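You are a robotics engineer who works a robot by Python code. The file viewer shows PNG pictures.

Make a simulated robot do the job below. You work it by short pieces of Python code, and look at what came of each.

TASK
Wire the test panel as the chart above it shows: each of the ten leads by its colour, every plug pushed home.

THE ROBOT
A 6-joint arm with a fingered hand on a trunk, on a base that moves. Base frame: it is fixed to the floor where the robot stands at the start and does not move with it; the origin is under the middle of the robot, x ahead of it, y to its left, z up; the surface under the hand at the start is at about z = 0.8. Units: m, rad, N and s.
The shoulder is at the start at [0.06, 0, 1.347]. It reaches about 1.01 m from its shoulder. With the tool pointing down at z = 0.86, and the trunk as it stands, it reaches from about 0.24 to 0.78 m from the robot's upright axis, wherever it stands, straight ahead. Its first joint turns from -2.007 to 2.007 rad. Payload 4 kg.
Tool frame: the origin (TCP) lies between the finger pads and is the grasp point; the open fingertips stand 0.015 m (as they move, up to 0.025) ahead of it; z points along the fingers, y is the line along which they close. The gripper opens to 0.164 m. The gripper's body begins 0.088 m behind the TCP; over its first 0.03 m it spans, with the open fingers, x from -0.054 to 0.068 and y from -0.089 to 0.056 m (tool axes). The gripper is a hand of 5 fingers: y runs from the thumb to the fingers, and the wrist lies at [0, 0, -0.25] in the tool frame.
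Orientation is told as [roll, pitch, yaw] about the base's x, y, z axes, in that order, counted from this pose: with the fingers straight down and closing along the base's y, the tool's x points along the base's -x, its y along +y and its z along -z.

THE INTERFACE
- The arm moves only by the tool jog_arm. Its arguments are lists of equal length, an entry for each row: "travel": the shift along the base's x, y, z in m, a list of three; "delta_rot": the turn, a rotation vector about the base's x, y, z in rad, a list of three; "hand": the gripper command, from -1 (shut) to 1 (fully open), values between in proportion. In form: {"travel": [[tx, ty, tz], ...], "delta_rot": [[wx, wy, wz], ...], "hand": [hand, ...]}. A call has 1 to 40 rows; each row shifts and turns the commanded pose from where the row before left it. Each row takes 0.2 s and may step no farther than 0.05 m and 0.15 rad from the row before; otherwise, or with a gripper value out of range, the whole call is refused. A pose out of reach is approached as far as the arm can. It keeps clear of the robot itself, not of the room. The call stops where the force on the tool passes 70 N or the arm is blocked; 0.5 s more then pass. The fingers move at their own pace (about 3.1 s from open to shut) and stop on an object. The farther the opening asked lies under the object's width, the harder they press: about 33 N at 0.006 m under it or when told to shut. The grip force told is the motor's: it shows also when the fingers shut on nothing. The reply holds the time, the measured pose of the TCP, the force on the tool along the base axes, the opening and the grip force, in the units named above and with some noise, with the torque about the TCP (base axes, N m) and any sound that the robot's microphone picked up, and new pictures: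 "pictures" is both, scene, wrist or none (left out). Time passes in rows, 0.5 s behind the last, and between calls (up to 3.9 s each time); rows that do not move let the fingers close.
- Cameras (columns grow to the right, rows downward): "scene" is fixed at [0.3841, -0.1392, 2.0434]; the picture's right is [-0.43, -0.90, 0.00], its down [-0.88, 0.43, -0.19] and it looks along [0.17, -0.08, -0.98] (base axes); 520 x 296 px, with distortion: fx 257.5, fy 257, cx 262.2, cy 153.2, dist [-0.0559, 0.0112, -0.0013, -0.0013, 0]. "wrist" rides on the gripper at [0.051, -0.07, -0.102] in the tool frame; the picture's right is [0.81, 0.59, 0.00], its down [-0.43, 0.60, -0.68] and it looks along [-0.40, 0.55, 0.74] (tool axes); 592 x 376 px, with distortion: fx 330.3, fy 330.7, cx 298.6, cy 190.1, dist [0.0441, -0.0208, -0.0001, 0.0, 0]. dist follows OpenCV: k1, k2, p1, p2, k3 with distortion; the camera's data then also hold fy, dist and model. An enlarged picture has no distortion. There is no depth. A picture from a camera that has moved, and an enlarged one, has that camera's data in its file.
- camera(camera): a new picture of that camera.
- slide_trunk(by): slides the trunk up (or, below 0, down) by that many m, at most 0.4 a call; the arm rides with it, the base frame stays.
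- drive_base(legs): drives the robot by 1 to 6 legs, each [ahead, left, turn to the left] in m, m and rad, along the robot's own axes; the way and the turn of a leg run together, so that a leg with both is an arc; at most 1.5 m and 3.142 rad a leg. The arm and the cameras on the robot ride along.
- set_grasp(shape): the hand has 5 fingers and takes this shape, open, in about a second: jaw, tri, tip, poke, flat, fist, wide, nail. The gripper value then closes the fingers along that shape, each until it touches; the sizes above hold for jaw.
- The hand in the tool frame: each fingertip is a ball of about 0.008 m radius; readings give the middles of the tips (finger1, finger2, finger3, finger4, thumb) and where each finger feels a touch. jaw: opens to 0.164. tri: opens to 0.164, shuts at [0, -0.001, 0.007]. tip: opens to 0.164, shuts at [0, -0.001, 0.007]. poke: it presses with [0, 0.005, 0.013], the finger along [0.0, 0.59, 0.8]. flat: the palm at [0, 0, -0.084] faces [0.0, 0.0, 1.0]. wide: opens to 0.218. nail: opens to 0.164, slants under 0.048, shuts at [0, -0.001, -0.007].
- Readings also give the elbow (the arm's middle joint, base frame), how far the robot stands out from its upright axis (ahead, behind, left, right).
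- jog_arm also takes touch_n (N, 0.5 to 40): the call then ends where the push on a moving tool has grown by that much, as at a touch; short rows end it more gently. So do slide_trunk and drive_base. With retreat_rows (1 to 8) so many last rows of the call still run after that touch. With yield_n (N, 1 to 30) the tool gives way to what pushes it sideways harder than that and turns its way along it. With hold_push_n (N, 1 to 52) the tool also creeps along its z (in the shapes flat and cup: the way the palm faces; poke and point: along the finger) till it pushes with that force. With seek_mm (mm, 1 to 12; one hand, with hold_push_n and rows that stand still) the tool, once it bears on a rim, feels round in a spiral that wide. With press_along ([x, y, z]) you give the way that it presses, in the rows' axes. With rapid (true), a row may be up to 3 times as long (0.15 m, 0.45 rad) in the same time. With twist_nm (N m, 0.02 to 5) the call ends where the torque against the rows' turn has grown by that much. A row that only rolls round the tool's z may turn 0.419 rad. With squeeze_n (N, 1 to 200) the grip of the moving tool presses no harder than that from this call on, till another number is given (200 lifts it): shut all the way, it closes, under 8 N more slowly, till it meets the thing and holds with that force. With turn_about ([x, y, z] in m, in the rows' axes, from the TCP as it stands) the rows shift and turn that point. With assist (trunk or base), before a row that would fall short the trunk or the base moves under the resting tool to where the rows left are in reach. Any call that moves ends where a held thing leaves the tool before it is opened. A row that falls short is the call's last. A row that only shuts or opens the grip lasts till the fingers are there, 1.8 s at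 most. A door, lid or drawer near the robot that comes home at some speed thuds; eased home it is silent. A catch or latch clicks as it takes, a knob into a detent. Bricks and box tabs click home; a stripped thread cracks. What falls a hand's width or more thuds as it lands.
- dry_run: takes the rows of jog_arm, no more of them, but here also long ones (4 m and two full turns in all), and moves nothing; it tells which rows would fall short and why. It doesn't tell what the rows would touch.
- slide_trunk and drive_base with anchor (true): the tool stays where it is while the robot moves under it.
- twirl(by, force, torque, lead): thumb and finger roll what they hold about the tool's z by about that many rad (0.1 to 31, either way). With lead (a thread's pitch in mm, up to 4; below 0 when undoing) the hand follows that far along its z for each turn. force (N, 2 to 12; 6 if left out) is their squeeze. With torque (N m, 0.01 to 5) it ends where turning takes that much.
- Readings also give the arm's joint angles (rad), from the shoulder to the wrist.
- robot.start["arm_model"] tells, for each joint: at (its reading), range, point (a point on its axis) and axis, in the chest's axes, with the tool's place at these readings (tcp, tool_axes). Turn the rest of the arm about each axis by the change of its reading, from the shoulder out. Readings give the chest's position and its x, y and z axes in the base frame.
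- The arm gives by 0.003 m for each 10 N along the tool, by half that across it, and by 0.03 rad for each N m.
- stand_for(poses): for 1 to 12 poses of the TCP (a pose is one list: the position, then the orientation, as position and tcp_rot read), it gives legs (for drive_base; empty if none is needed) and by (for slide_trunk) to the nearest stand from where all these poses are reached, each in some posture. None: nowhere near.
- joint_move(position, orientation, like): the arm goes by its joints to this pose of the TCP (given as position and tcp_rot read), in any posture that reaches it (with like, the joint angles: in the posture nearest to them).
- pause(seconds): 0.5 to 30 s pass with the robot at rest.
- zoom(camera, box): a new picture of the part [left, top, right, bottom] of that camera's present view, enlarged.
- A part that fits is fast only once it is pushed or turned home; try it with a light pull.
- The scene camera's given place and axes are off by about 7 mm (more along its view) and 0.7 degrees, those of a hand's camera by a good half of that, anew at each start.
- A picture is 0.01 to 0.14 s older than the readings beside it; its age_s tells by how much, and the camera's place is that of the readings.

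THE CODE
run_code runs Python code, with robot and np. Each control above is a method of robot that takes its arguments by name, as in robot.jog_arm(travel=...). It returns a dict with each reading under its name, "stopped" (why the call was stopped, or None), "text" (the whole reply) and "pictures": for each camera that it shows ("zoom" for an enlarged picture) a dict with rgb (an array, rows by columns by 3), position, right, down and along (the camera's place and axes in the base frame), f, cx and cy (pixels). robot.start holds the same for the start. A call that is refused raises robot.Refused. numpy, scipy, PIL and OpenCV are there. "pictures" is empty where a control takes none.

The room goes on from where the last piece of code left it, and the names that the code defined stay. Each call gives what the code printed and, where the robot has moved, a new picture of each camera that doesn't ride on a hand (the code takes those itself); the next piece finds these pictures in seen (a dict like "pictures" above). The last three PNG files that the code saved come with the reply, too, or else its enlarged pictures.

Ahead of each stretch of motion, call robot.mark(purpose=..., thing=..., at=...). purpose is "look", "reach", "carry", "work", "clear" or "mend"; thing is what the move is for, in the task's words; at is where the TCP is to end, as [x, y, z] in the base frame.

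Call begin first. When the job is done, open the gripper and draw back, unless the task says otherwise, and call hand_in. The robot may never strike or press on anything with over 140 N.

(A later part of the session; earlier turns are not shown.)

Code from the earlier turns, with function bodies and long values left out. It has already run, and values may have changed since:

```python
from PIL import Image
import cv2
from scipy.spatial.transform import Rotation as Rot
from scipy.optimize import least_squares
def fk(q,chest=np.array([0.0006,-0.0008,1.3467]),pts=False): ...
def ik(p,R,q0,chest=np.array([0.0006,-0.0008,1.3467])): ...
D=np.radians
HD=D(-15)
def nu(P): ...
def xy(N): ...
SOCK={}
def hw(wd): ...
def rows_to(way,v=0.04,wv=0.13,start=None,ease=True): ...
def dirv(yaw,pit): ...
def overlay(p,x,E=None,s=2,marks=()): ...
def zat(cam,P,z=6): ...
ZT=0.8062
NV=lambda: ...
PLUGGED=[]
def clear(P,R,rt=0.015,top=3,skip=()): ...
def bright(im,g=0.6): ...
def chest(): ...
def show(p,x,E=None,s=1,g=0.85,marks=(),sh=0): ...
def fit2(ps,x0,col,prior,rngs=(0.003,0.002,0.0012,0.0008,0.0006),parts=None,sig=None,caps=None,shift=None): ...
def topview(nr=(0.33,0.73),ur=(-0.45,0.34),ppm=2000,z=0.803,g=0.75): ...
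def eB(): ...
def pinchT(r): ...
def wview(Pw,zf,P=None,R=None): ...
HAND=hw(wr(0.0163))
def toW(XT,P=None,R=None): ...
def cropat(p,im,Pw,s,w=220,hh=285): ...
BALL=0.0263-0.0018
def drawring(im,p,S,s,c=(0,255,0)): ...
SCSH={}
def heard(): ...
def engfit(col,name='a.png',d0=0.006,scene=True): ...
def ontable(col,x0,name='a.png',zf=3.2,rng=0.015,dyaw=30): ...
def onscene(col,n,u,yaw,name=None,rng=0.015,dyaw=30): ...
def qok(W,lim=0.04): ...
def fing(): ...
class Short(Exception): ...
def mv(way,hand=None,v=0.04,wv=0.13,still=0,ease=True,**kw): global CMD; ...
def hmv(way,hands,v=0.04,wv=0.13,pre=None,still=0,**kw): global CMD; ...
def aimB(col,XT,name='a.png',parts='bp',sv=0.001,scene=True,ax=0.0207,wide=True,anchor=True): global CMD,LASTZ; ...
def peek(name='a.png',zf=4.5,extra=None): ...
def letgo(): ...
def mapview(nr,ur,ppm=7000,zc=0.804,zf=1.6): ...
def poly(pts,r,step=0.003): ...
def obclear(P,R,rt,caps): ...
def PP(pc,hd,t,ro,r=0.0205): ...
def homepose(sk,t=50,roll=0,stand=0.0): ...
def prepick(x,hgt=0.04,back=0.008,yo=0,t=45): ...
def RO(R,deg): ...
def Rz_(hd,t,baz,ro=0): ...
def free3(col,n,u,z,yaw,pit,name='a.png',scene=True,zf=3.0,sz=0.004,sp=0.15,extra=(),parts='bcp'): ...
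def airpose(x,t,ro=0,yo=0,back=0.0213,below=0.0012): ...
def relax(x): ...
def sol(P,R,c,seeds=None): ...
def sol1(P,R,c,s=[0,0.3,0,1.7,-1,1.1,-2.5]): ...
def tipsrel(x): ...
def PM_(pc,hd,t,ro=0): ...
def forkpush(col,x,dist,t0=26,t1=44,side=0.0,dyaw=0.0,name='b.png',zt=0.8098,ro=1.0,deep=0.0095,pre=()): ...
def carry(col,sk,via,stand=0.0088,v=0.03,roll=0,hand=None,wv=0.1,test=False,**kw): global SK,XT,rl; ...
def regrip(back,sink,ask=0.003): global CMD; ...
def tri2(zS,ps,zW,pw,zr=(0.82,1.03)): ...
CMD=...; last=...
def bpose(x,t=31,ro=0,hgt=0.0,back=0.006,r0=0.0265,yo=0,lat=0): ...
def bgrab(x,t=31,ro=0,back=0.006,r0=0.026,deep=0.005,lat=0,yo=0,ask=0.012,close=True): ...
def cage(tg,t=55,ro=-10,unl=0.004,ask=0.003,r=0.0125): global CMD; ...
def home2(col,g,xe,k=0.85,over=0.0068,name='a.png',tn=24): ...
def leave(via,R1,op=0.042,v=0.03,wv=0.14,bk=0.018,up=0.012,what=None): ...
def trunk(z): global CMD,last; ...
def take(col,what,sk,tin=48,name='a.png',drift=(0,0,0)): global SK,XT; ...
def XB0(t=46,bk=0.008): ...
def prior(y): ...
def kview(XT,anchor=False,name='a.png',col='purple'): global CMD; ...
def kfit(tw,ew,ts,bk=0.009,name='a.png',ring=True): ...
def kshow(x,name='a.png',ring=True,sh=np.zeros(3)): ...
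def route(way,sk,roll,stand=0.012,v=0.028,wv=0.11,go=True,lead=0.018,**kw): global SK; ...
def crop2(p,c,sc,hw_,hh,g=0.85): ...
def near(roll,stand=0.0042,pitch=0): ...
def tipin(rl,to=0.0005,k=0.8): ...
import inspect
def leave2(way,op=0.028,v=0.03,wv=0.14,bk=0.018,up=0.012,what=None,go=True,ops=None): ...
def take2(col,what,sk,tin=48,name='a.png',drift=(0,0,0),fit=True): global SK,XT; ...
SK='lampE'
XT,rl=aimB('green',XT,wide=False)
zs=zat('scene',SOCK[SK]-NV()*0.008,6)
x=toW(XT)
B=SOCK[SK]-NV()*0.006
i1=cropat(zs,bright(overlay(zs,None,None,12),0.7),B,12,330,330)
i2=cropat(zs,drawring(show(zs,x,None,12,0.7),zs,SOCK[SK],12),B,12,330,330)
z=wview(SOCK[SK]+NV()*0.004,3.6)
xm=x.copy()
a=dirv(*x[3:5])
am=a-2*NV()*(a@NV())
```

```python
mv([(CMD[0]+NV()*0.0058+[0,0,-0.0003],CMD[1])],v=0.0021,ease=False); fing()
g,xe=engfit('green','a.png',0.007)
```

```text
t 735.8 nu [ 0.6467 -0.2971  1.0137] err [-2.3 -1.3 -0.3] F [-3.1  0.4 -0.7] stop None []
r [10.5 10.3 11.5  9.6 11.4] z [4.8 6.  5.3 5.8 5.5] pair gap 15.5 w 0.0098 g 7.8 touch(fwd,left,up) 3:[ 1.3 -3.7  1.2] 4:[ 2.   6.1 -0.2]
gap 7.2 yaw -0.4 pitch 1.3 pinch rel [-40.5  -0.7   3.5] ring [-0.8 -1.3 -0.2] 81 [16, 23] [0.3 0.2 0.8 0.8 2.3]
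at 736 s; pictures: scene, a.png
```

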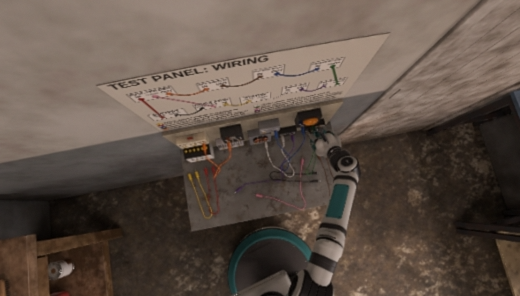

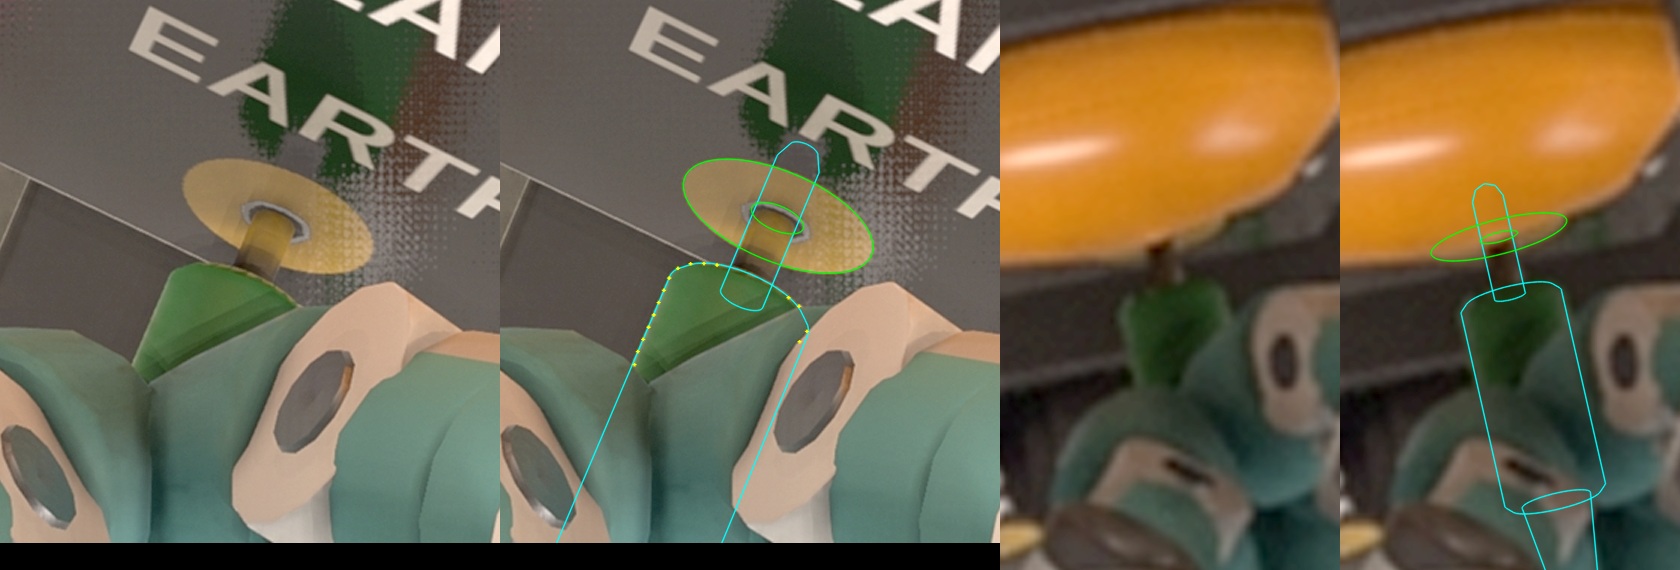

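```python
def home3(col,g,xe,k=0.85,over=0.0068,name='a.png',tn=24,rise=0.0006):
    a=dirv(*xe[3:5]); rv=np.cross(a,NV())*k; Rr=Rot.from_rotvec(rv).as_matrix(); P1=SOCK[SK]+Rr@(CMD[0]-SOCK[SK]); R1=Rr@CMD[1]
    up_=-(CMD[1]@eB()); up_=up_-NV()*(up_@NV()); up_/=np.linalg.norm(up_)
    mv([(P1+NV()*0.001,R1),(P1+NV()*(g+over)+up_*rise,R1)],v=0.003,wv=0.03,ease=False,touch_n=tn); fing(); sn=bool(heard())
    F=nu(np.array(last['contact_force']))
    if not sn and not last['stopped'] and -F[0]>12 and np.hypot(F[1],F[2])>1.5:
        mv([(CMD[0]+xy([0,F[1],F[2]])*0.00036,CMD[1])],v=0.0006,ease=False); fing(); sn=bool(heard())
    if sn:
        F=-nu(last['contact_force'])[0]; mv([(CMD[0]-NV()*(F*0.00045+0.0037)+[0,0,F*0.00004],CMD[1])],v=0.005,ease=False); fing()
    g,xe=engfit(col,name,0.0005 if sn else 0.004)
    if sn and g<0.0013 and SK not in PLUGGED: PLUGGED.append(SK)
    return sn,g,xe
def tgof(g,ro,d=0.003,du=0,dz=0): return np.array([-(g+0.0325),d*np.sin(D(ro))+du,-d*np.cos(D(ro))+dz])
ok=cage(tgof(g,15),t=55,ro=15)
g,xe=engfit('green','b.png',0.007)
if last['grasp_force']>4 and g<0.0095 and abs(xe[3]-HD)<D(4) and abs(xe[4])<D(5):
    sn,g,xe=home3('green',g,xe); print(sn,PLUGGED)
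```

```text
t 741.0 nu [ 0.6458 -0.2989  1.0095] F [-0.9 -0.1  0.6] stop None []
r [ 9.3  9.2 16.1 14.   7.1] z [10.7 10.8  6.9  6.6  8.1] pair gap 18.8 w 0.0002 g 5.7 touch(fwd,left,up) 3:[ 2.8 -6.1  0.9] 4:[3.9 5.5 1.7]
gap 7.8 yaw 0.2 pitch 3.6 pinch rel [-42.3  -0.7  -5.2] ring [-0.3 -1.2 -0. ] 78 [17, 25] [0.3 0.2 0.8 0.8 2.3]
t 743.0 nu [ 0.6519 -0.2988  1.0135] err [-8.9  0.   1.2] F [-18.2   0.5   2.5] stop None []
r [ 6.6  8.6 16.6 13.7  5.7] z [10.6  8.7  6.8  7.1  7.8] pair gap 17.6 w 0.0002 g 7.9 touch(fwd,left,up) 4:[ 4.9  4.3 -3. ]
t 743.8 nu [ 0.6532 -0.298   1.0142] err [-7.7  0.7  1. ] F [-18.1  -0.4   1.6] stop None []
r [ 6.6  8.6 16.6 15.   5.7] z [10.6  8.7  6.8  7.4  7.8] pair gap 18.0 w 0.0002 g 8.6 touch(fwd,left,up) 4:[ 5.3  4.4 -2.7]
gap 4.9 yaw -3.1 pitch 2.3 pinch rel [-36.7   1.3  -1.2] ring [ 0.4 -0.   0.2] 74 [16, 24] [0.3 0.2 0.7 0.9 2.4]
False ['coilE', 'spaI', 'lampI', 'flaO', 'keyI', 'fusO', 'staP', 'spaO']
at 744 s; pictures: scene, b.png, a.png
```

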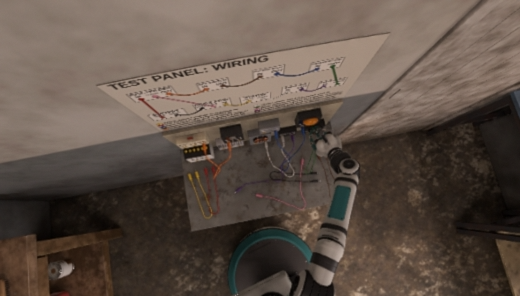

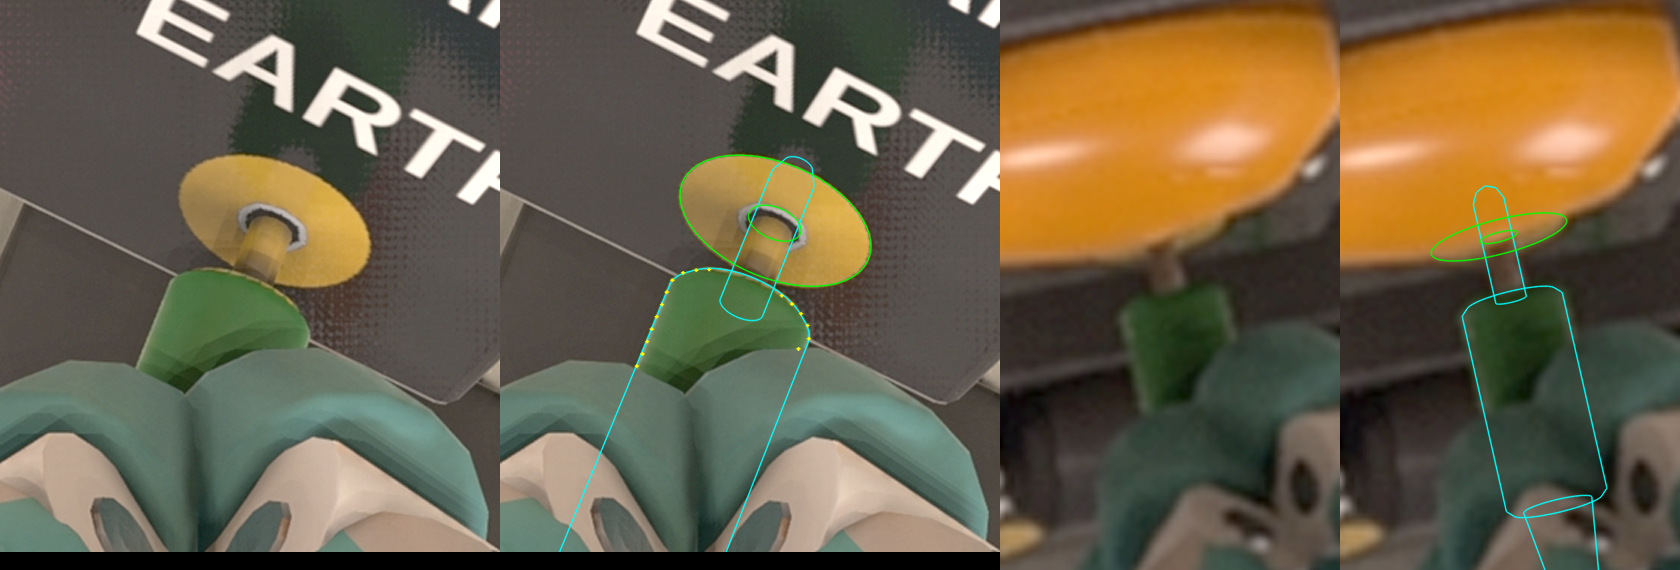

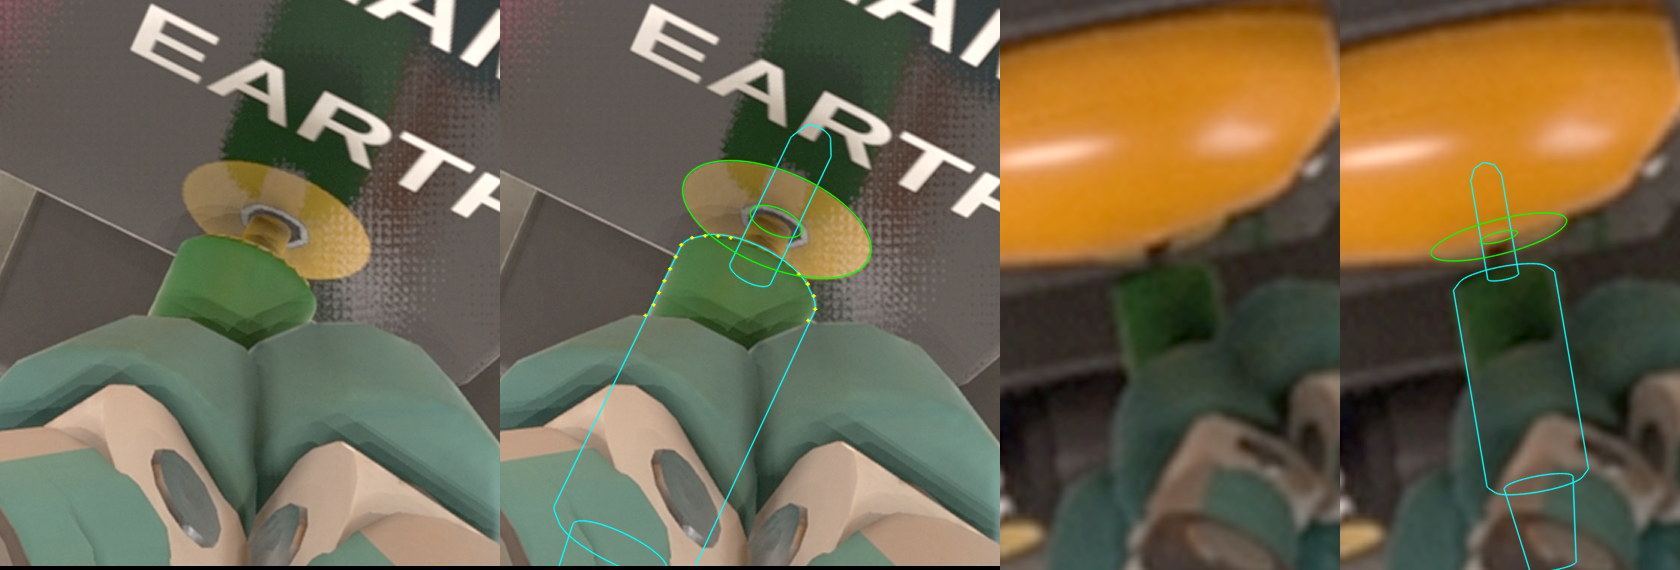

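```python
mv([(CMD[0]+xy([0.0003,-0.0019,0.0012]),CMD[1])],v=0.0008,ease=False); fing(); sn=bool(heard())
if sn:
    F=-nu(last['contact_force'])[0]; mv([(CMD[0]-NV()*(F*0.00045+0.0037)+[0,0,F*0.00004],CMD[1])],v=0.005,ease=False); fing()
g,xe=engfit('green','a.png',0.0005 if sn else 0.004)
```

```text
t 744.6 nu [ 0.6545 -0.2999  1.0152] err [-6.7  0.7  0.8] F [-12.4   0.2   1.6] stop None []
r [ 6.6  8.6 16.6 14.5  5.7] z [10.6  8.7  6.8  6.3  7.8] pair gap 18.6 w 0.0002 g 8.0 touch(fwd,left,up) 4:[ 4.9  3.6 -3.7]
gap 2.3 yaw -2.4 pitch 1.8 pinch rel [-34.8   0.8   0.8] ring [-0.3 -1.5 -0. ] 63 [17, 23] [0.2 0.2 0.7 1.  2.5]
at 745 s; pictures: scene, a.png
```

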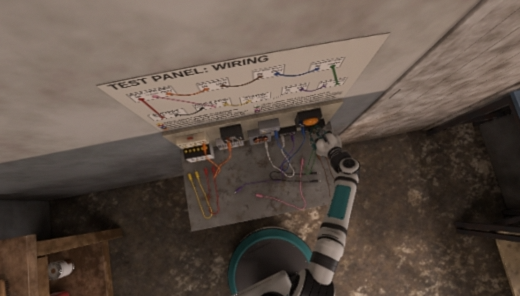

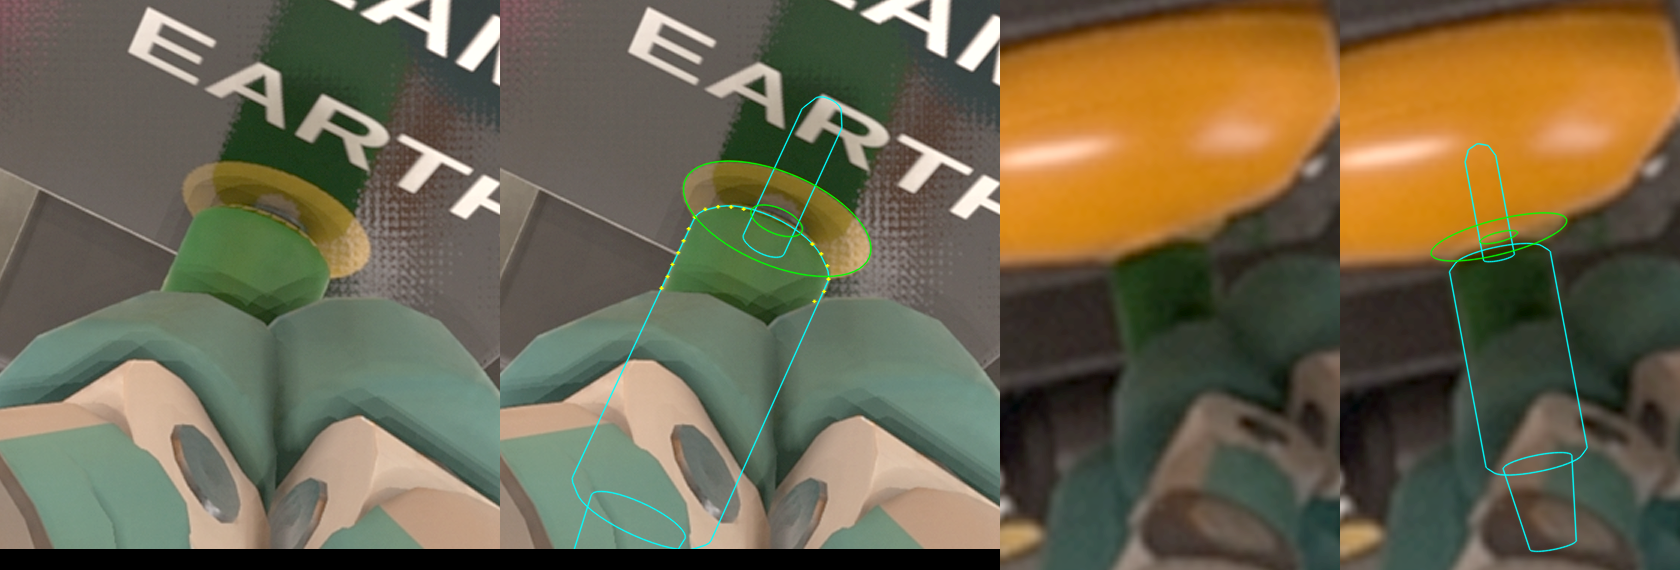

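```python
def lastpush(col,d,name='a.png'):
    global g,xe
    mv([(CMD[0]+xy(d),CMD[1])],v=0.0021,ease=False); fing(); sn=bool(heard())
    if sn:
        F=-nu(last['contact_force'])[0]; mv([(CMD[0]-NV()*(F*0.00045+0.0040)+[0,0,F*0.00004],CMD[1])],v=0.005,ease=False); fing()
    g,xe=engfit(col,name,0.0005 if sn else 0.002)
    if sn and g<0.0013 and SK not in PLUGGED: PLUGGED.append(SK)
    print(sn,PLUGGED); return sn
lastpush('green',[0.0035,-0.001,0.0005])
```

```text
t 745.5 nu [ 0.6565 -0.2994  1.0156] err [-8.1  2.1  0.7] F [-17.3   1.8   1.2] stop None ['heard: snap']
r [ 6.9  8.3 16.6 14.5  4. ] z [9.8 9.4 6.8 6.3 7.3] pair gap 18.6 w 0.0002 g 7.4 touch(fwd,left,up) 4:[ 5.2  4.  -4.5]
t 746.6 nu [ 0.6532 -0.3005  1.0158] err [0.3 1.1 0.2] F [ 2.4 -0.   1.2] stop None []
r [ 7.8  7.  15.7 14.3  5.8] z [9.8 8.9 7.1 6.9 8. ] pair gap 18.4 w 0.0002 g 7.2 touch(fwd,left,up) 4:[ 5.8  2.6 -2.3]
gap 0.6 yaw -2.7 pitch 0.6 pinch rel [-34.5   1.3   2.6] ring [-0.9 -1.2 -0.4] 59 [23, 30] [0.2 0.2 0.6 0.8 2.4]
True ['coilE', 'spaI', 'lampI', 'flaO', 'keyI', 'fusO', 'staP', 'spaO', 'lampE']
at 747 s; pictures: scene, a.png
```

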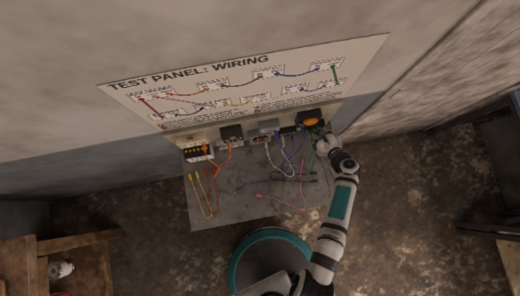

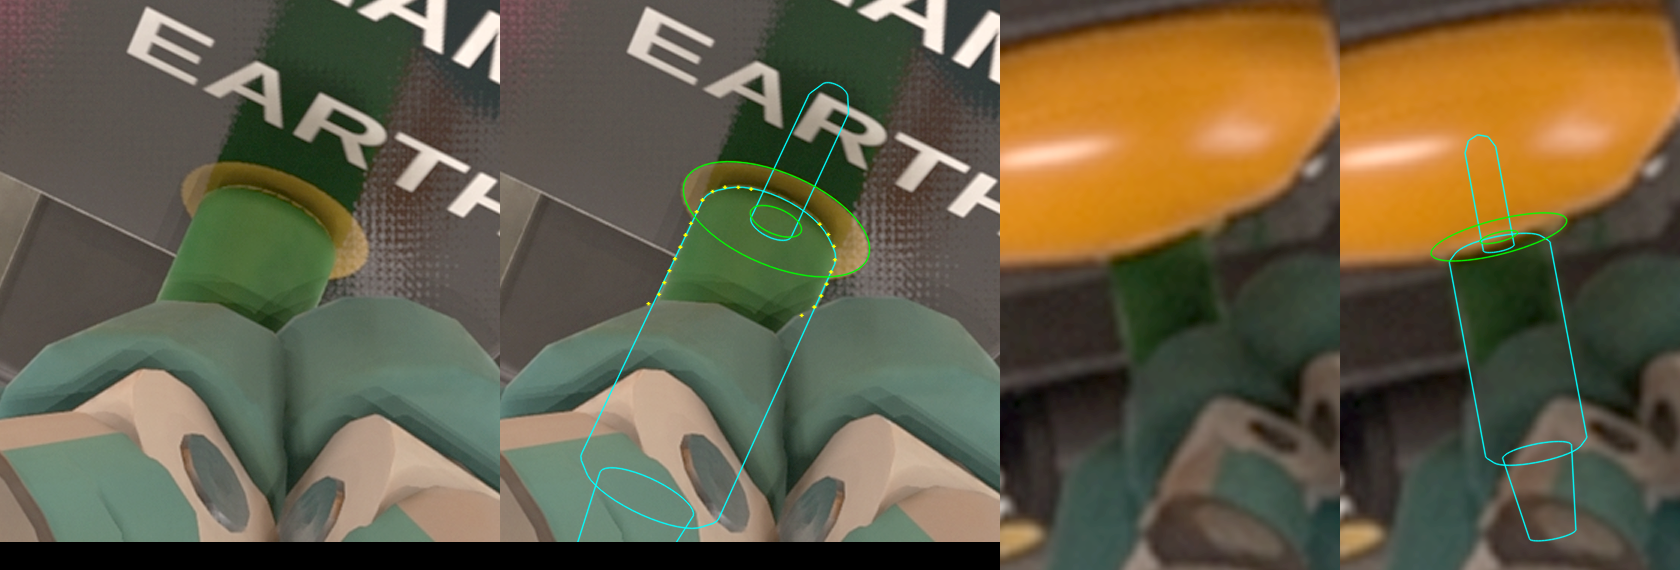

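```python
Image.fromarray(topview()).save('b.png')
```

```text
at 747 s; pictures: b.png
```

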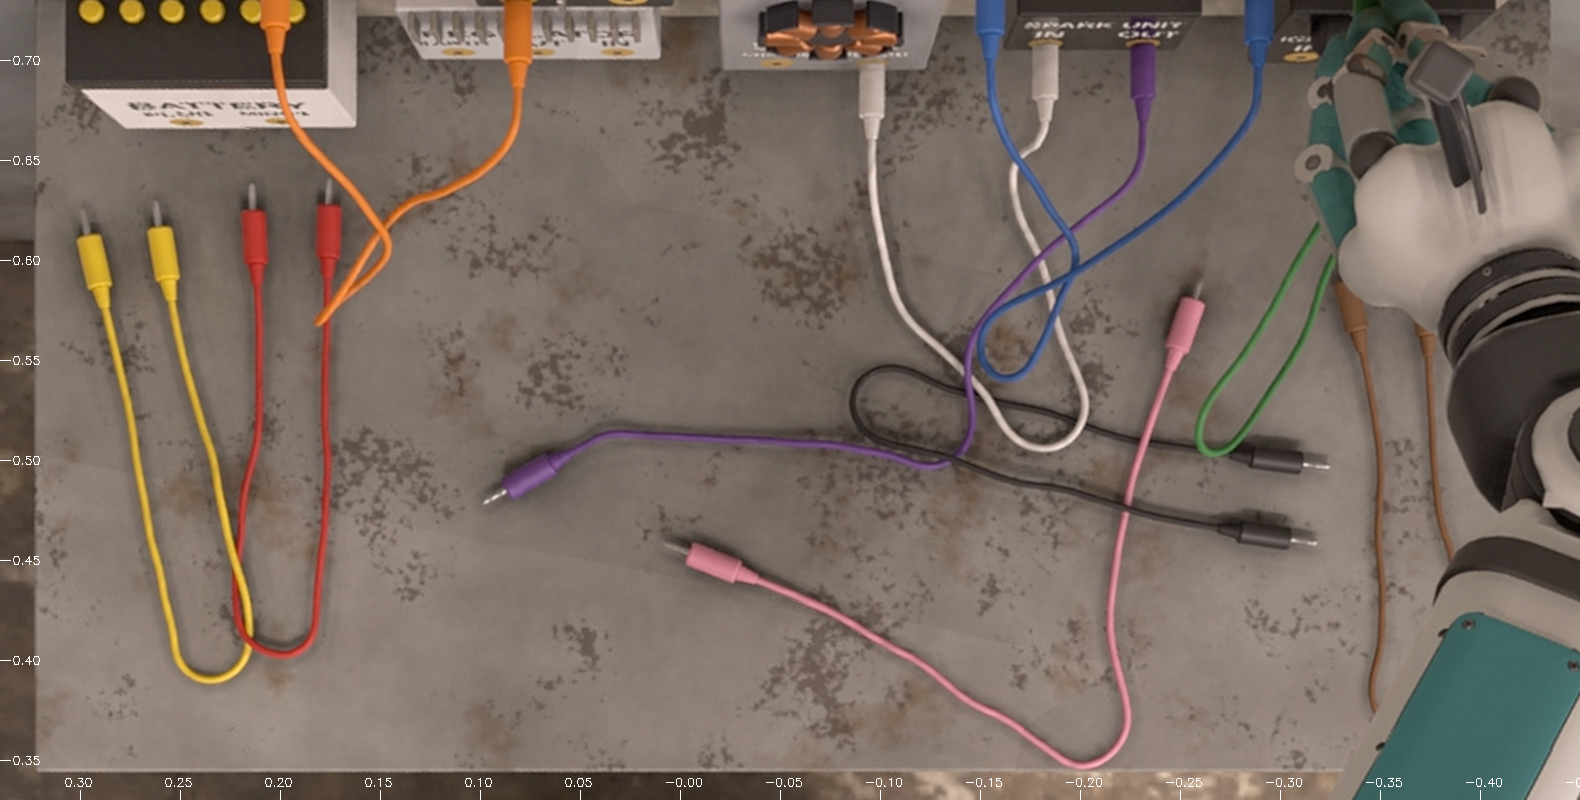

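```python
xk,im=onscene('black',0.463,-0.292,-95,'a.png',rng=0.008,dyaw=12)
def sols(P,R,cz,c=None):
    c=(chest() if c is None else c).copy(); c[2]=cz; out=[]
    for s in ([0.8,0.3,0,1.9,1.3,0.8,0],[0.8,0.3,0,1.9,-1.3,0.8,2.5],[0.8,0.3,0,1.9,1.3,-0.8,0],[0.3,0.3,0,1.9,-1.3,-0.8,2],[0.3,0.3,0,1.9,0,0.8,1]):
        q,e=ik(P,R,np.array(s,float),c)
        if e<1e-3 and q[3]>0: break
    q=(q+np.pi)%(2*np.pi)-np.pi; q2=q.copy(); q2[4]+=np.pi; q2[5]*=-1; q2[6]+=np.pi; q2=(q2+np.pi)%(2*np.pi)-np.pi
    return (q,q2) if q[5]>0 else (q2,q)
for cz in (0.81,0.92,1.03,1.12,1.2):
    print('trunk',cz)
    for nm,(P,R) in [('pick kN',PP([0.465,-0.271,0.8085],-95,43,0)),('mid -45',PP([0.45,-0.2,0.88],-45,47,0)),('mid 0',PP([0.48,-0.05,0.88],0,50,10)),('regE 60',homepose('regE',52,60,0.005)),('regO 40',homepose('regO',52,40,0.005)),('bat-',homepose('bat-',52,0,0.005))]:
        a_,b_=sols(P,R,cz); print('  ',nm,np.round(a_,2),np.round(b_[4:],2))
```

```text
black nu [ 0.4678 -0.2916  0.8065] yaw -97.7 [73] 0.46 [0.1 0.2 0.4 0.4 1.7]
trunk 0.81
   pick kN [ 0.49  0.25  0.    1.76 -0.83  1.16 -2.62] [ 2.31 -1.16  0.52]
   mid -45 [ 0.51 -0.24  0.    2.14 -0.7   0.61  2.87] [ 2.44 -0.61 -0.27]
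   mid 0 [ 0.55 -0.31  0.    2.23  0.75  0.51  1.13] [-2.39 -0.51 -2.01]
   regE 60 [0.36 0.24 0.   1.95 1.84 0.69 0.86] [-1.3  -0.69 -2.28]
   regO 40 [0.36 0.19 0.   1.9  1.47 0.51 0.95] [-1.67 -0.51 -2.2 ]
   bat- [-0.13  0.16  0.    1.86 -0.9   0.39  2.99] [ 2.24 -0.39 -0.15]
trunk 0.92
   pick kN [ 0.49  0.39  0.    1.86 -0.93  1.   -2.41] [ 2.21 -1.    0.73]
   mid -45 [ 0.51 -0.11  0.    2.31 -1.13  0.42 -2.93] [ 2.02 -0.42  0.21]
   mid 0 [ 0.55 -0.17  0.    2.4   1.38  0.34  0.45] [-1.76 -0.34 -2.69]
   regE 60 [0.36 0.43 0.   2.01 2.09 0.79 0.52] [-1.05 -0.79 -2.62]
   regO 40 [0.36 0.35 0.   1.99 1.92 0.54 0.43] [-1.22 -0.54 -2.71]
   bat- [-0.13  0.31  0.    1.97 -1.61  0.3  -2.55] [ 1.53 -0.3   0.6 ]
trunk 1.03
   pick kN [ 0.49  0.59  0.    1.89 -1.07  0.88 -2.17] [ 2.07 -0.88  0.97]
   mid -45 [ 0.51  0.13  0.    2.39 -1.89  0.4  -2.11] [ 1.25 -0.4   1.04]
   mid 0 [ 0.55  0.1   0.    2.48  2.23  0.43 -0.46] [-0.91 -0.43  2.68]
   regE 60 [0.36 0.68 0.   1.98 2.25 0.92 0.28] [-0.89 -0.92 -2.86]
   regO 40 [0.36 0.57 0.   2.   2.22 0.65 0.06] [-0.92 -0.65 -3.08]
   bat- [-0.13  0.52  0.    2.   -2.25  0.39 -1.87] [ 0.89 -0.39  1.28]
trunk 1.12
   pick kN [ 0.49  0.79  0.    1.85 -1.2   0.81 -1.98] [ 1.94 -0.81  1.16]
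   mid -45 [ 0.51  0.39  0.    2.39 -2.33  0.53 -1.62] [ 0.82 -0.53  1.52]
   mid 0 [ 0.55  0.39  0.    2.46  2.55  0.63 -0.82] [-0.59 -0.63  2.32]
   regE 60 [0.36 0.9  0.   1.89 2.32 1.01 0.15] [-0.82 -1.01 -2.99]
   regO 40 [ 0.36  0.79  0.    1.94  2.36  0.76 -0.12] [-0.78 -0.76  3.02]
   bat- [-0.13  0.73  0.    1.96 -2.49  0.51 -1.6 ] [ 0.65 -0.51  1.54]
trunk 1.2
   pick kN [ 0.49  0.98  0.    1.76 -1.3   0.77 -1.84] [ 1.84 -0.77  1.3 ]
   mid -45 [ 0.51  0.64  0.    2.33 -2.51  0.68 -1.4 ] [ 0.63 -0.68  1.75]
   mid 0 [ 0.55  0.66  0.    2.39  2.67  0.81 -0.98] [-0.48 -0.81  2.16]
   regE 60 [0.36 1.11 0.   1.77 2.36 1.07 0.08] [-0.78 -1.07 -3.06]
   regO 40 [ 0.36  1.    0.    1.84  2.43  0.84 -0.22] [-0.71 -0.84  2.92]
   bat- [-0.13  0.93  0.    1.88 -2.6   0.61 -1.47] [ 0.54 -0.61  1.67]
at 747 s; pictures: a.png
```

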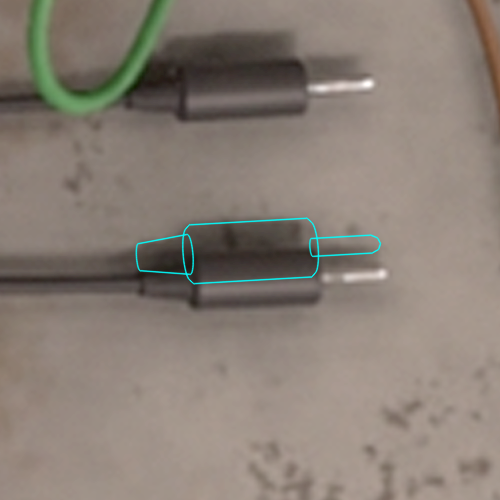

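```python
def near_q(P,R,neg,cz=None):
    a_,b_=sols(P,R,chest()[2] if cz is None else cz); return b_ if neg else a_
def jway(qa,qb,n=24):
    return [tuple(fk(qa+(qb-qa)*s,chest())) for s in np.linspace(0,1,n+1)[1:]]
GS=poly([(0.652,-0.294,1.001),(0.62,-0.294,0.985),(0.59,-0.293,0.95),(0.56,-0.29,0.89),(0.525,-0.28,0.83),(0.502,-0.265,0.808),(0.525,-0.258,0.805),(0.57,-0.285,0.815),(0.62,-0.32,0.845),(0.652,-0.343,0.856)],0.002)
BS=poly([(0.652,-0.134,1.016),(0.619,-0.139,1.004),(0.59,-0.155,0.974),(0.575,-0.172,0.945),(0.562,-0.176,0.915),(0.545,-0.168,0.88),(0.534,-0.156,0.86),(0.548,-0.143,0.875),(0.562,-0.15,0.895),(0.572,-0.18,0.927),(0.585,-0.21,0.962),(0.616,-0.237,0.99),(0.649,-0.247,1.001)],0.002)
print(last['joint angles'])
A=PP([0.565,-0.30,1.025],-5,52,10); B=PP([0.452,-0.262,0.875],-95,43,0)
qa=near_q(*A,False); qb=near_q(*B,True); print(np.round(qa,2),np.round(qb,2))
W=jway(qa,qb,16)
for P,R in W: print(np.round(nu(P+R@pinchT(0.02)),3),clear(P,R,0.022,1)[0],obclear(P,R,0.022,BS),obclear(P,R,0.022,GS))
tr,dr,ps=rows_to([A]+W,0.03,0.14,start=CMD); print(len(tr))
r=robot.dry_run(travel=[list(map(float,t)) for t in tr],delta_rot=[list(map(float,t)) for t in dr],hand=[HAND]*len(tr)); print(r['text'],[k for k in r])
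```

```text
[0.894, 0.522, 0.0, 1.522, 1.122, 0.717, 0.634]
[0.95 0.28 0.   1.81 1.15 0.64 0.53] [ 0.48  0.43  0.    1.94  2.15 -0.94  0.85]
[ 0.579 -0.305  1.022] (56.7, 'plug_lampE', 'f5.0') (62.6, 'f4.0') (44.1, 'f4.0')
[ 0.589 -0.31   1.017] (44.8, 'plug_lampE', 'f5.0') (56.2, 'f4.1') (32.8, 'f4.0')
[ 0.597 -0.315  1.011] (34.8, 'plug_lampE', 'f5.0') (50.5, 'f4.1') (23.9, 'f4.0')
[ 0.602 -0.32   1.004] (27.8, 'plug_lampE', 'f5.0') (46.8, 'f4.1') (17.1, 'f4.0')
[ 0.604 -0.323  0.996] (24.4, 'plug_lampE', 'f5.0') (42.8, 'f4.1') (11.5, 'f4.0')
[ 0.603 -0.326  0.986] (23.5, 'plug_lampE', 'f5.0') (37.6, 'f4.2') (6.7, 'f4.0')
[ 0.599 -0.328  0.975] (22.5, 'plug_lampE', 'f5.1') (34.9, 'f4.2') (1.2, 'f4.1')
[ 0.592 -0.328  0.964] (26.6, 'plug_lampE', 'f5.1') (34.7, 'f4.2') (-3.0, 'f4.1')
[ 0.582 -0.326  0.952] (33.7, 'plug_lampE', 'f5.1') (36.5, 'f4.2') (-6.1, 'f4.1')
[ 0.57  -0.323  0.939] (42.2, 'plug_lampE', 'f5.2') (37.4, 'f4.2') (-4.8, 'f4.1')
[ 0.555 -0.318  0.926] (52.4, 'plug_lampE', 'f5.2') (38.2, 'f4.2') (0.4, 'f4.1')
[ 0.538 -0.311  0.914] (66.6, 'plug_lampE', 'f5.2') (41.2, 'f4.2') (8.3, 'f4.0')
[ 0.519 -0.302  0.902] (84.3, 'plug_lampE', 'f5.2') (47.5, 'f4.2') (18.7, 'f4.0')
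[ 0.498 -0.29   0.892] (80.2, 'table', 'f3.0') (53.1, 'f4.2') (29.3, 'f5.1')
[ 0.476 -0.277  0.883] (71.7, 'table', 'f3.0') (54.8, 'f4.2') (43.3, 'f5.1')
[ 0.452 -0.262  0.875] (65.0, 'table', 'f4.0') (58.9, 'f4.2') (59.2, 'f5.1')
17
every row is in reach
fingertips at the last pose, as now bent (base frame): [[0.362, -0.382, 0.889], [0.363, -0.373, 0.883], [0.367, -0.364, 0.877], [0.381, -0.374, 0.881], [0.372, -0.38, 0.887]] ['stopped', 'text', 'every row is in reach', 'fingertips at the last pose, as now bent (base frame)', 'pictures']
at 747 s; pictures: scene
```

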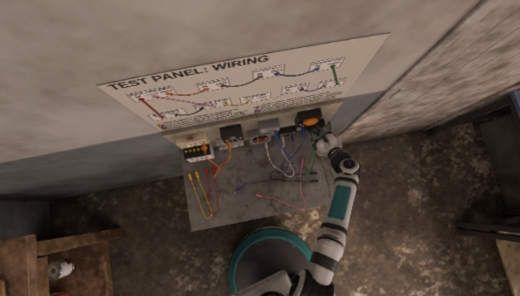

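```python
def wway(qa,qb,pts,pt,n=20):
    """wrist joints go evenly from qa to qb while the tool point pt follows the polyline pts (table frame)"""
    c=chest(); Pa,Ra=fk(qa,c); Pb,Rb_=fk(qb,c); X=np.array([Pa+Ra@pt]+[xy(p) for p in pts]+[Pb+Rb_@pt]); L=np.r_[0,np.cumsum(np.linalg.norm(np.diff(X,axis=0),axis=1))]; out=[]; q=qa.copy()
    for s in np.linspace(0,1,n+1)[1:]:
        tg=np.array([np.interp(s*L[-1],L,X[:,k]) for k in range(3)]); q[4:]=qa[4:]+(qb[4:]-qa[4:])*s
        def f(y): q[[0,1,3]]=y; P,R=fk(q,c); return P+R@pt-tg
        f(least_squares(f,q[[0,1,3]].copy(),method='lm').x); out.append(tuple(fk(q,c))+(q.copy(),))
    return [(o[0],o[1]) for o in out],np.array([o[2] for o in out])
def endq7(W,turn):
    tr,dr,ps=rows_to(W,0.03,0.14,start=CMD); n=int(np.ceil(abs(turn)/0.14)); tr+=[[0,0,0]]*n; dr+=[list(ps[-1][1][:,2]*turn/n)]*n
    return robot.dry_run(travel=[list(map(float,t)) for t in tr],delta_rot=[list(map(float,t)) for t in dr],hand=[HAND]*len(tr))['text'].split('\n')[0]
xk=np.r_[xy([0.4628,-0.2925,ZT]),HD+D(-96),0]
A=PP([0.585,-0.298,1.025],0,53,12); B=prepick(xk,0.04,0.008,0,43)
qa=near_q(*A,False); qb=near_q(*B,True); print(np.round(qa,2),np.round(qb,2))
W,Q=wway(qa,qb,[(0.52,-0.295,1.0),(0.47,-0.28,0.93)],pinchT(0.0205),16)
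for (P,R),q in zip(W,Q): print(np.round(nu(P+R@pinchT(0.02)),3),np.round(q,2),clear(P,R,0.026,1)[0],obclear(P,R,0.026,BS),obclear(P,R,0.026,GS))
print(endq7([A]+W,-1.3)); print(endq7([A]+W,2.5))
```

```text
[0.96 0.35 0.   1.72 1.16 0.73 0.5 ] [ 0.48  0.52  0.    1.88  2.14 -0.93  0.9 ]
[ 0.571 -0.297  1.02 ] [0.95 0.29 0.   1.82 1.22 0.63 0.53] (62.3, 'plug_lampE', 'f1.0') (59.4, 'f4.0') (50.0, 'f3.0')
[ 0.557 -0.297  1.014] [0.94 0.24 0.   1.91 1.28 0.53 0.55] (72.0, 'plug_lampE', 'f5.0') (65.8, 'f4.0') (56.6, 'f4.0')
[ 0.543 -0.296  1.009] [0.92 0.19 0.   1.98 1.34 0.42 0.57] (81.7, 'plug_lampE', 'f5.0') (72.1, 'f5.0') (62.5, 'f4.0')
[ 0.529 -0.296  1.004] [0.9  0.14 0.   2.05 1.41 0.32 0.6 ] (92.7, 'plug_lampE', 'f5.0') (79.4, 'f5.0') (68.4, 'f4.0')
[ 0.517 -0.294  0.996] [0.87 0.11 0.   2.11 1.47 0.21 0.62] (102.1, 'plug_lampE', 'f5.0') (84.9, 'f4.1') (71.8, 'f4.0')
[ 0.508 -0.292  0.984] [0.83 0.1  0.   2.14 1.53 0.11 0.65] (108.9, 'plug_lampE', 'f5.0') (84.0, 'f4.1') (71.2, 'f5.0')
[ 0.5   -0.289  0.971] [0.8  0.1  0.   2.17 1.59 0.01 0.67] (115.1, 'plug_lampE', 'f5.1') (84.7, 'f4.1') (69.5, 'f5.0')
[ 0.491 -0.286  0.959] [ 0.76  0.1   0.    2.19  1.65 -0.1   0.7 ] (121.1, 'plug_lampE', 'f5.1') (86.2, 'f5.1') (70.1, 'f5.0')
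[ 0.482 -0.284  0.947] [ 0.72  0.11  0.    2.2   1.71 -0.2   0.72] (127.6, 'plug_lampE', 'f5.1') (87.7, 'f5.1') (71.7, 'f5.0')
[ 0.474 -0.281  0.935] [ 0.68  0.13  0.    2.2   1.77 -0.31  0.75] (117.9, 'table', 'f3.1') (87.8, 'f5.2') (73.4, 'f5.0')
[ 0.47  -0.279  0.921] [ 0.64  0.17  0.    2.17  1.83 -0.41  0.77] (105.4, 'table', 'f3.1') (82.7, 'f5.2') (70.2, 'f5.0')
[ 0.469 -0.276  0.907] [ 0.6   0.23  0.    2.14  1.9  -0.52  0.8 ] (91.6, 'table', 'f3.0') (74.3, 'f4.2') (63.0, 'f5.1')
[ 0.468 -0.273  0.892] [ 0.56  0.29  0.    2.09  1.96 -0.62  0.82] (77.4, 'table', 'f3.0') (65.0, 'f4.2') (55.0, 'f5.1')
[ 0.467 -0.27   0.877] [ 0.53  0.36  0.    2.03  2.02 -0.72  0.85] (63.2, 'table', 'f3.0') (56.7, 'f4.2') (46.7, 'f5.1')
[ 0.467 -0.267  0.862] [ 0.5   0.44  0.    1.96  2.08 -0.83  0.87] (49.1, 'table', 'f3.0') (49.4, 'f4.2') (38.2, 'f5.1')
[ 0.466 -0.265  0.847] [ 0.48  0.52  0.    1.88  2.14 -0.93  0.9 ] (34.9, 'table', 'f4.0') (39.6, 'f4.2') (29.4, 'f4.0')
every row is in reach
would fall short: row 32, 33, 34 (row 32: joint 6 at its end (1 is at the shoulder); short by 0.002 m and 0.087 rad; another posture of the arm reaches the last pose; with assist the robot looks for a place from which the rows are in reach)
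at 747 s; pictures: scene
```

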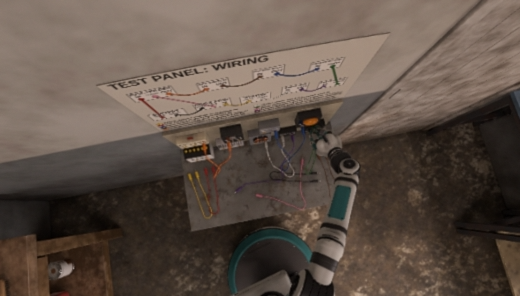

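```python
def leave3(W,op=0.028,v=0.03,wv=0.14,bk=0.018,up=0.012,what=None,go=True,ops=None,check=True):
    pre=letgo(); up_=-(CMD[1]@eB()); up_=up_-NV()*(up_@NV()); up_/=np.linalg.norm(up_)
    pre=[(np.array(p[0])-[0,0,p[0][2]]+up_*p[0][2],p[1]) for p in pre]
    P1=CMD[0]+np.sum([p[0] for p in pre],0); W=[(P1-NV()*bk+up_*up,CMD[1])]+list(W); ps=rows_to(W,0.015,0.1,start=(P1,CMD[1]))[2]; rt=op/2+0.008
    print('clear',min(clear(P,R,rt,1,skip=('plug_'+SK,))[0] for P,R in ps),[(k,min(obclear(P,R,rt,S) for P,R in ps[2:])) for k,S in LOOPS().items()])
    if check and not qok(W): raise Short('limit')
    if not go: return
    robot.mark(purpose='clear' if what is None else 'reach',thing=what or 'plug in '+SK,at=W[-1][0].tolist())
    hmv(W,ops or [hw(max(op,0.03))]*3+[hw(op)],v=v,wv=wv,pre=pre,still=1)
def LOOPS(): return {k:globals()[k] for k in ('BS','OS','GS','KS','VS','RS','PS','YS') if k in globals() and isinstance(globals()[k],list)}
print(LOOPS().keys())
leave3([A]+W,op=0.042,what='black plug for regulator E',ops=[hw(0.03)]*8+[hw(0.036),hw(0.042)])
z=wview(xk[:3],3.0); Image.fromarray(np.hstack([bright(overlay(z,None,None,1.5),0.7),show(z,xk,None,1.5,0.7)])).save('a.png')
```

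```text
dict_keys(['BS', 'OS', 'GS'])
clear (10.0, 'dome', 'f1.0') [('BS', (39.0, 'f4.2')), ('OS', (160.6, 'wrist')), ('GS', (27.4, 'f4.0'))]
t 750.8 nu [ 0.4652 -0.2704  0.8628] err [ 0.2  1.1 -0.6] F [-0.4 -0.1 -0.5] stop None [] q [0.478, 0.51, 0.0, 1.888, 2.135, -0.93, 0.897]
at 751 s; pictures: scene, a.png
```

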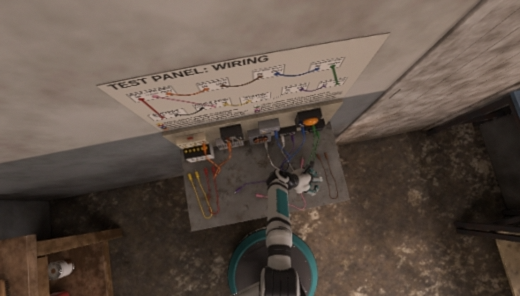

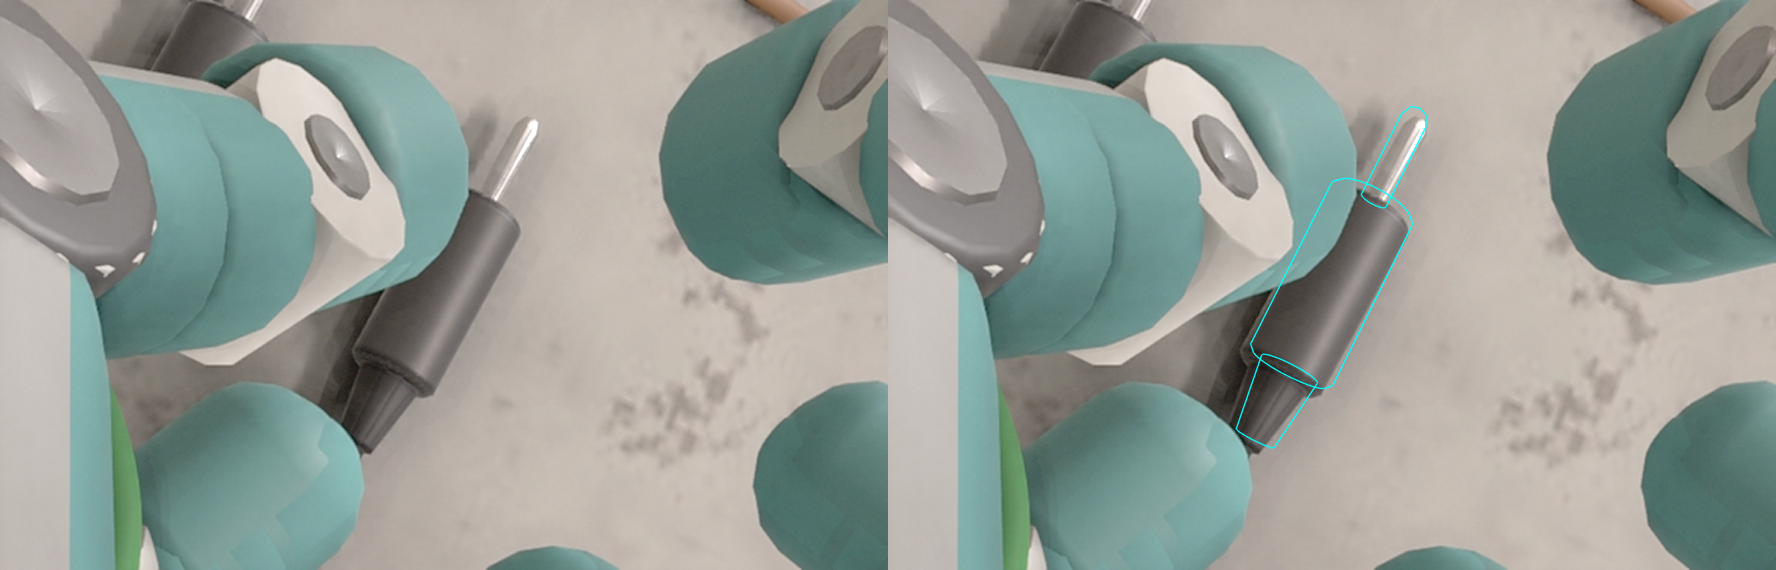

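```python
xk,_=ontable('black',np.r_[xy([0.4632,-0.2912,ZT]),HD+D(-98),0],'a.png',rng=0)
Image.fromarray(mapview((0.41,0.54),(-0.33,-0.19))).save('b.png')
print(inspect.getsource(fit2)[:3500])
```

```text
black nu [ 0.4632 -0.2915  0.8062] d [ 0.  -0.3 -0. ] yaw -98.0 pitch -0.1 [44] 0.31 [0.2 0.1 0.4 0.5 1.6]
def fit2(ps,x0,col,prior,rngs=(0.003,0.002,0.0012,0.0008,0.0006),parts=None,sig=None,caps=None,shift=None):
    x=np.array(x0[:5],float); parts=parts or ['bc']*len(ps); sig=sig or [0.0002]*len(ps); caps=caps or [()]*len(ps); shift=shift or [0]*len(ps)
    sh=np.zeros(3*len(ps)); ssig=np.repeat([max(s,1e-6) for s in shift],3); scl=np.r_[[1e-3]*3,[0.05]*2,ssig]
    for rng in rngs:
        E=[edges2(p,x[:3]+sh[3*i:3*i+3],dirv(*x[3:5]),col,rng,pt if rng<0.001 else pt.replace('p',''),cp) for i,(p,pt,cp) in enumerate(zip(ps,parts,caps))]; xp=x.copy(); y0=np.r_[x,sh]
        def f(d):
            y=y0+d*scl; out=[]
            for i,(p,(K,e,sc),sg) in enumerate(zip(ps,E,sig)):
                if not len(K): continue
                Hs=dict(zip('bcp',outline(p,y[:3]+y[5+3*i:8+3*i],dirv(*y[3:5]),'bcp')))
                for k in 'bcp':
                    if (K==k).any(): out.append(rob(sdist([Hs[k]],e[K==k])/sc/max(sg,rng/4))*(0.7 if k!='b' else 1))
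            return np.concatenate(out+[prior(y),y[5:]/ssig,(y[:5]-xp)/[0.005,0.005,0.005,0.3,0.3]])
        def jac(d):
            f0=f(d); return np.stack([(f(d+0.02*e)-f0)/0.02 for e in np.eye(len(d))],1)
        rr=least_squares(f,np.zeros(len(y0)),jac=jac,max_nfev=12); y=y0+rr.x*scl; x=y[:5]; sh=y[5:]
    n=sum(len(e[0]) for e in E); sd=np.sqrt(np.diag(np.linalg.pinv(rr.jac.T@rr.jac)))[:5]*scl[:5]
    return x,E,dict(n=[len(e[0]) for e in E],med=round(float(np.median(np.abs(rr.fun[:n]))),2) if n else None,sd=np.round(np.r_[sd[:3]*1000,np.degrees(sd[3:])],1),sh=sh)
at 751 s; pictures: a.png, b.png
```

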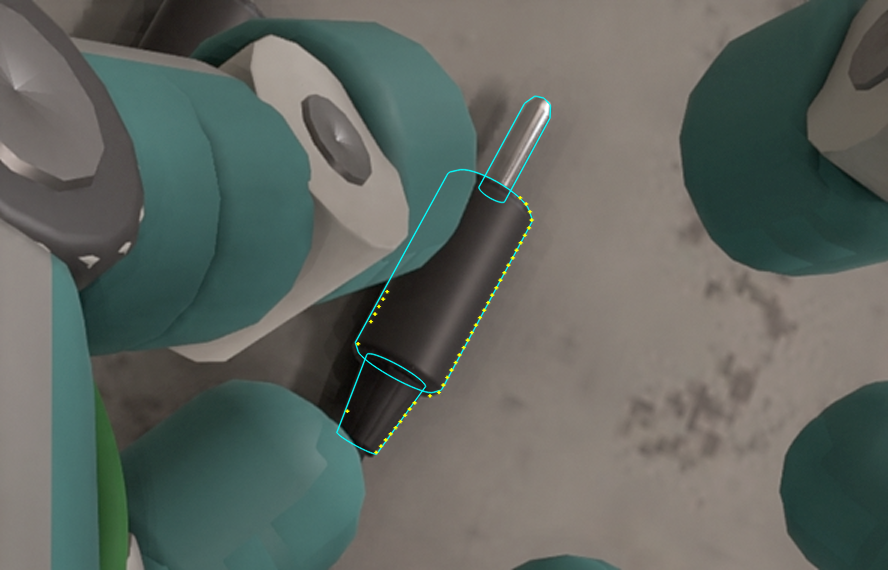

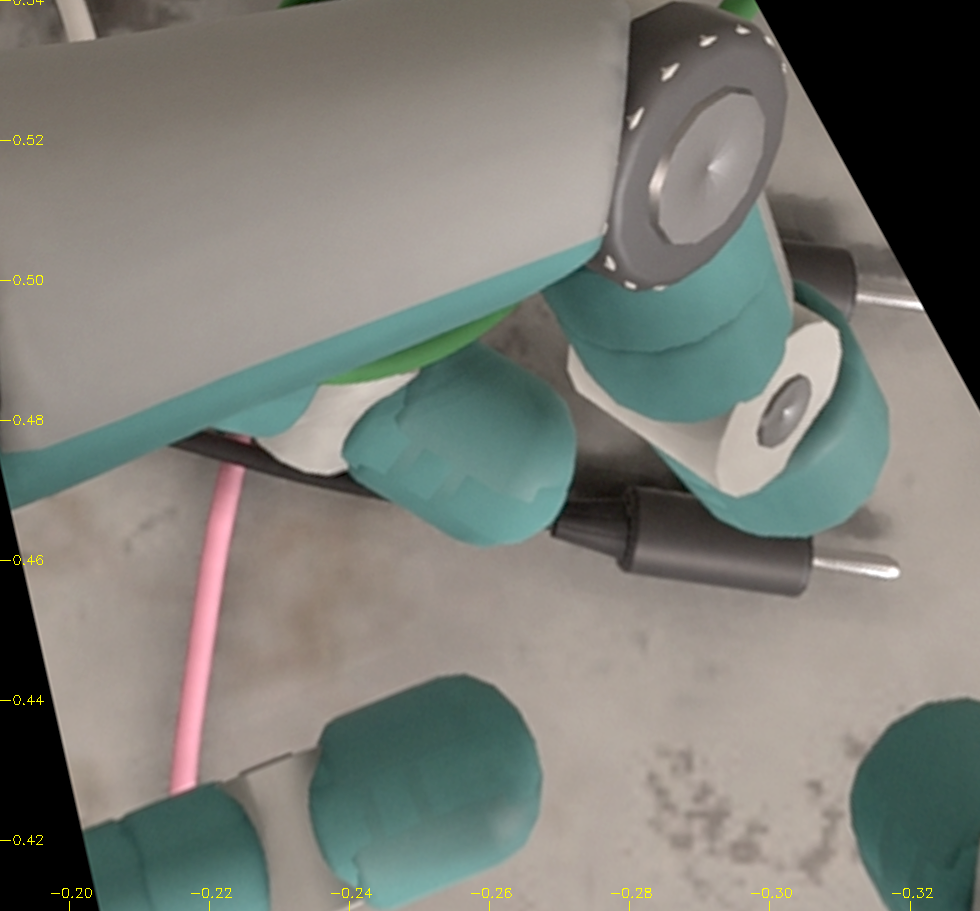

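```python
zs=zat('scene',xy([0.49,-0.25,0.87]),6); Image.fromarray(bright(overlay(zs,None,None,2.5),0.8)).save('a.png')
w=robot.camera(camera='wrist')['pictures']['wrist']['rgb']; Image.fromarray(bright(cv2.resize(w,None,fx=2,fy=2,interpolation=cv2.INTER_CUBIC),0.8)).save('b.png')
```

```text
at 751 s; pictures: a.png, b.png
```

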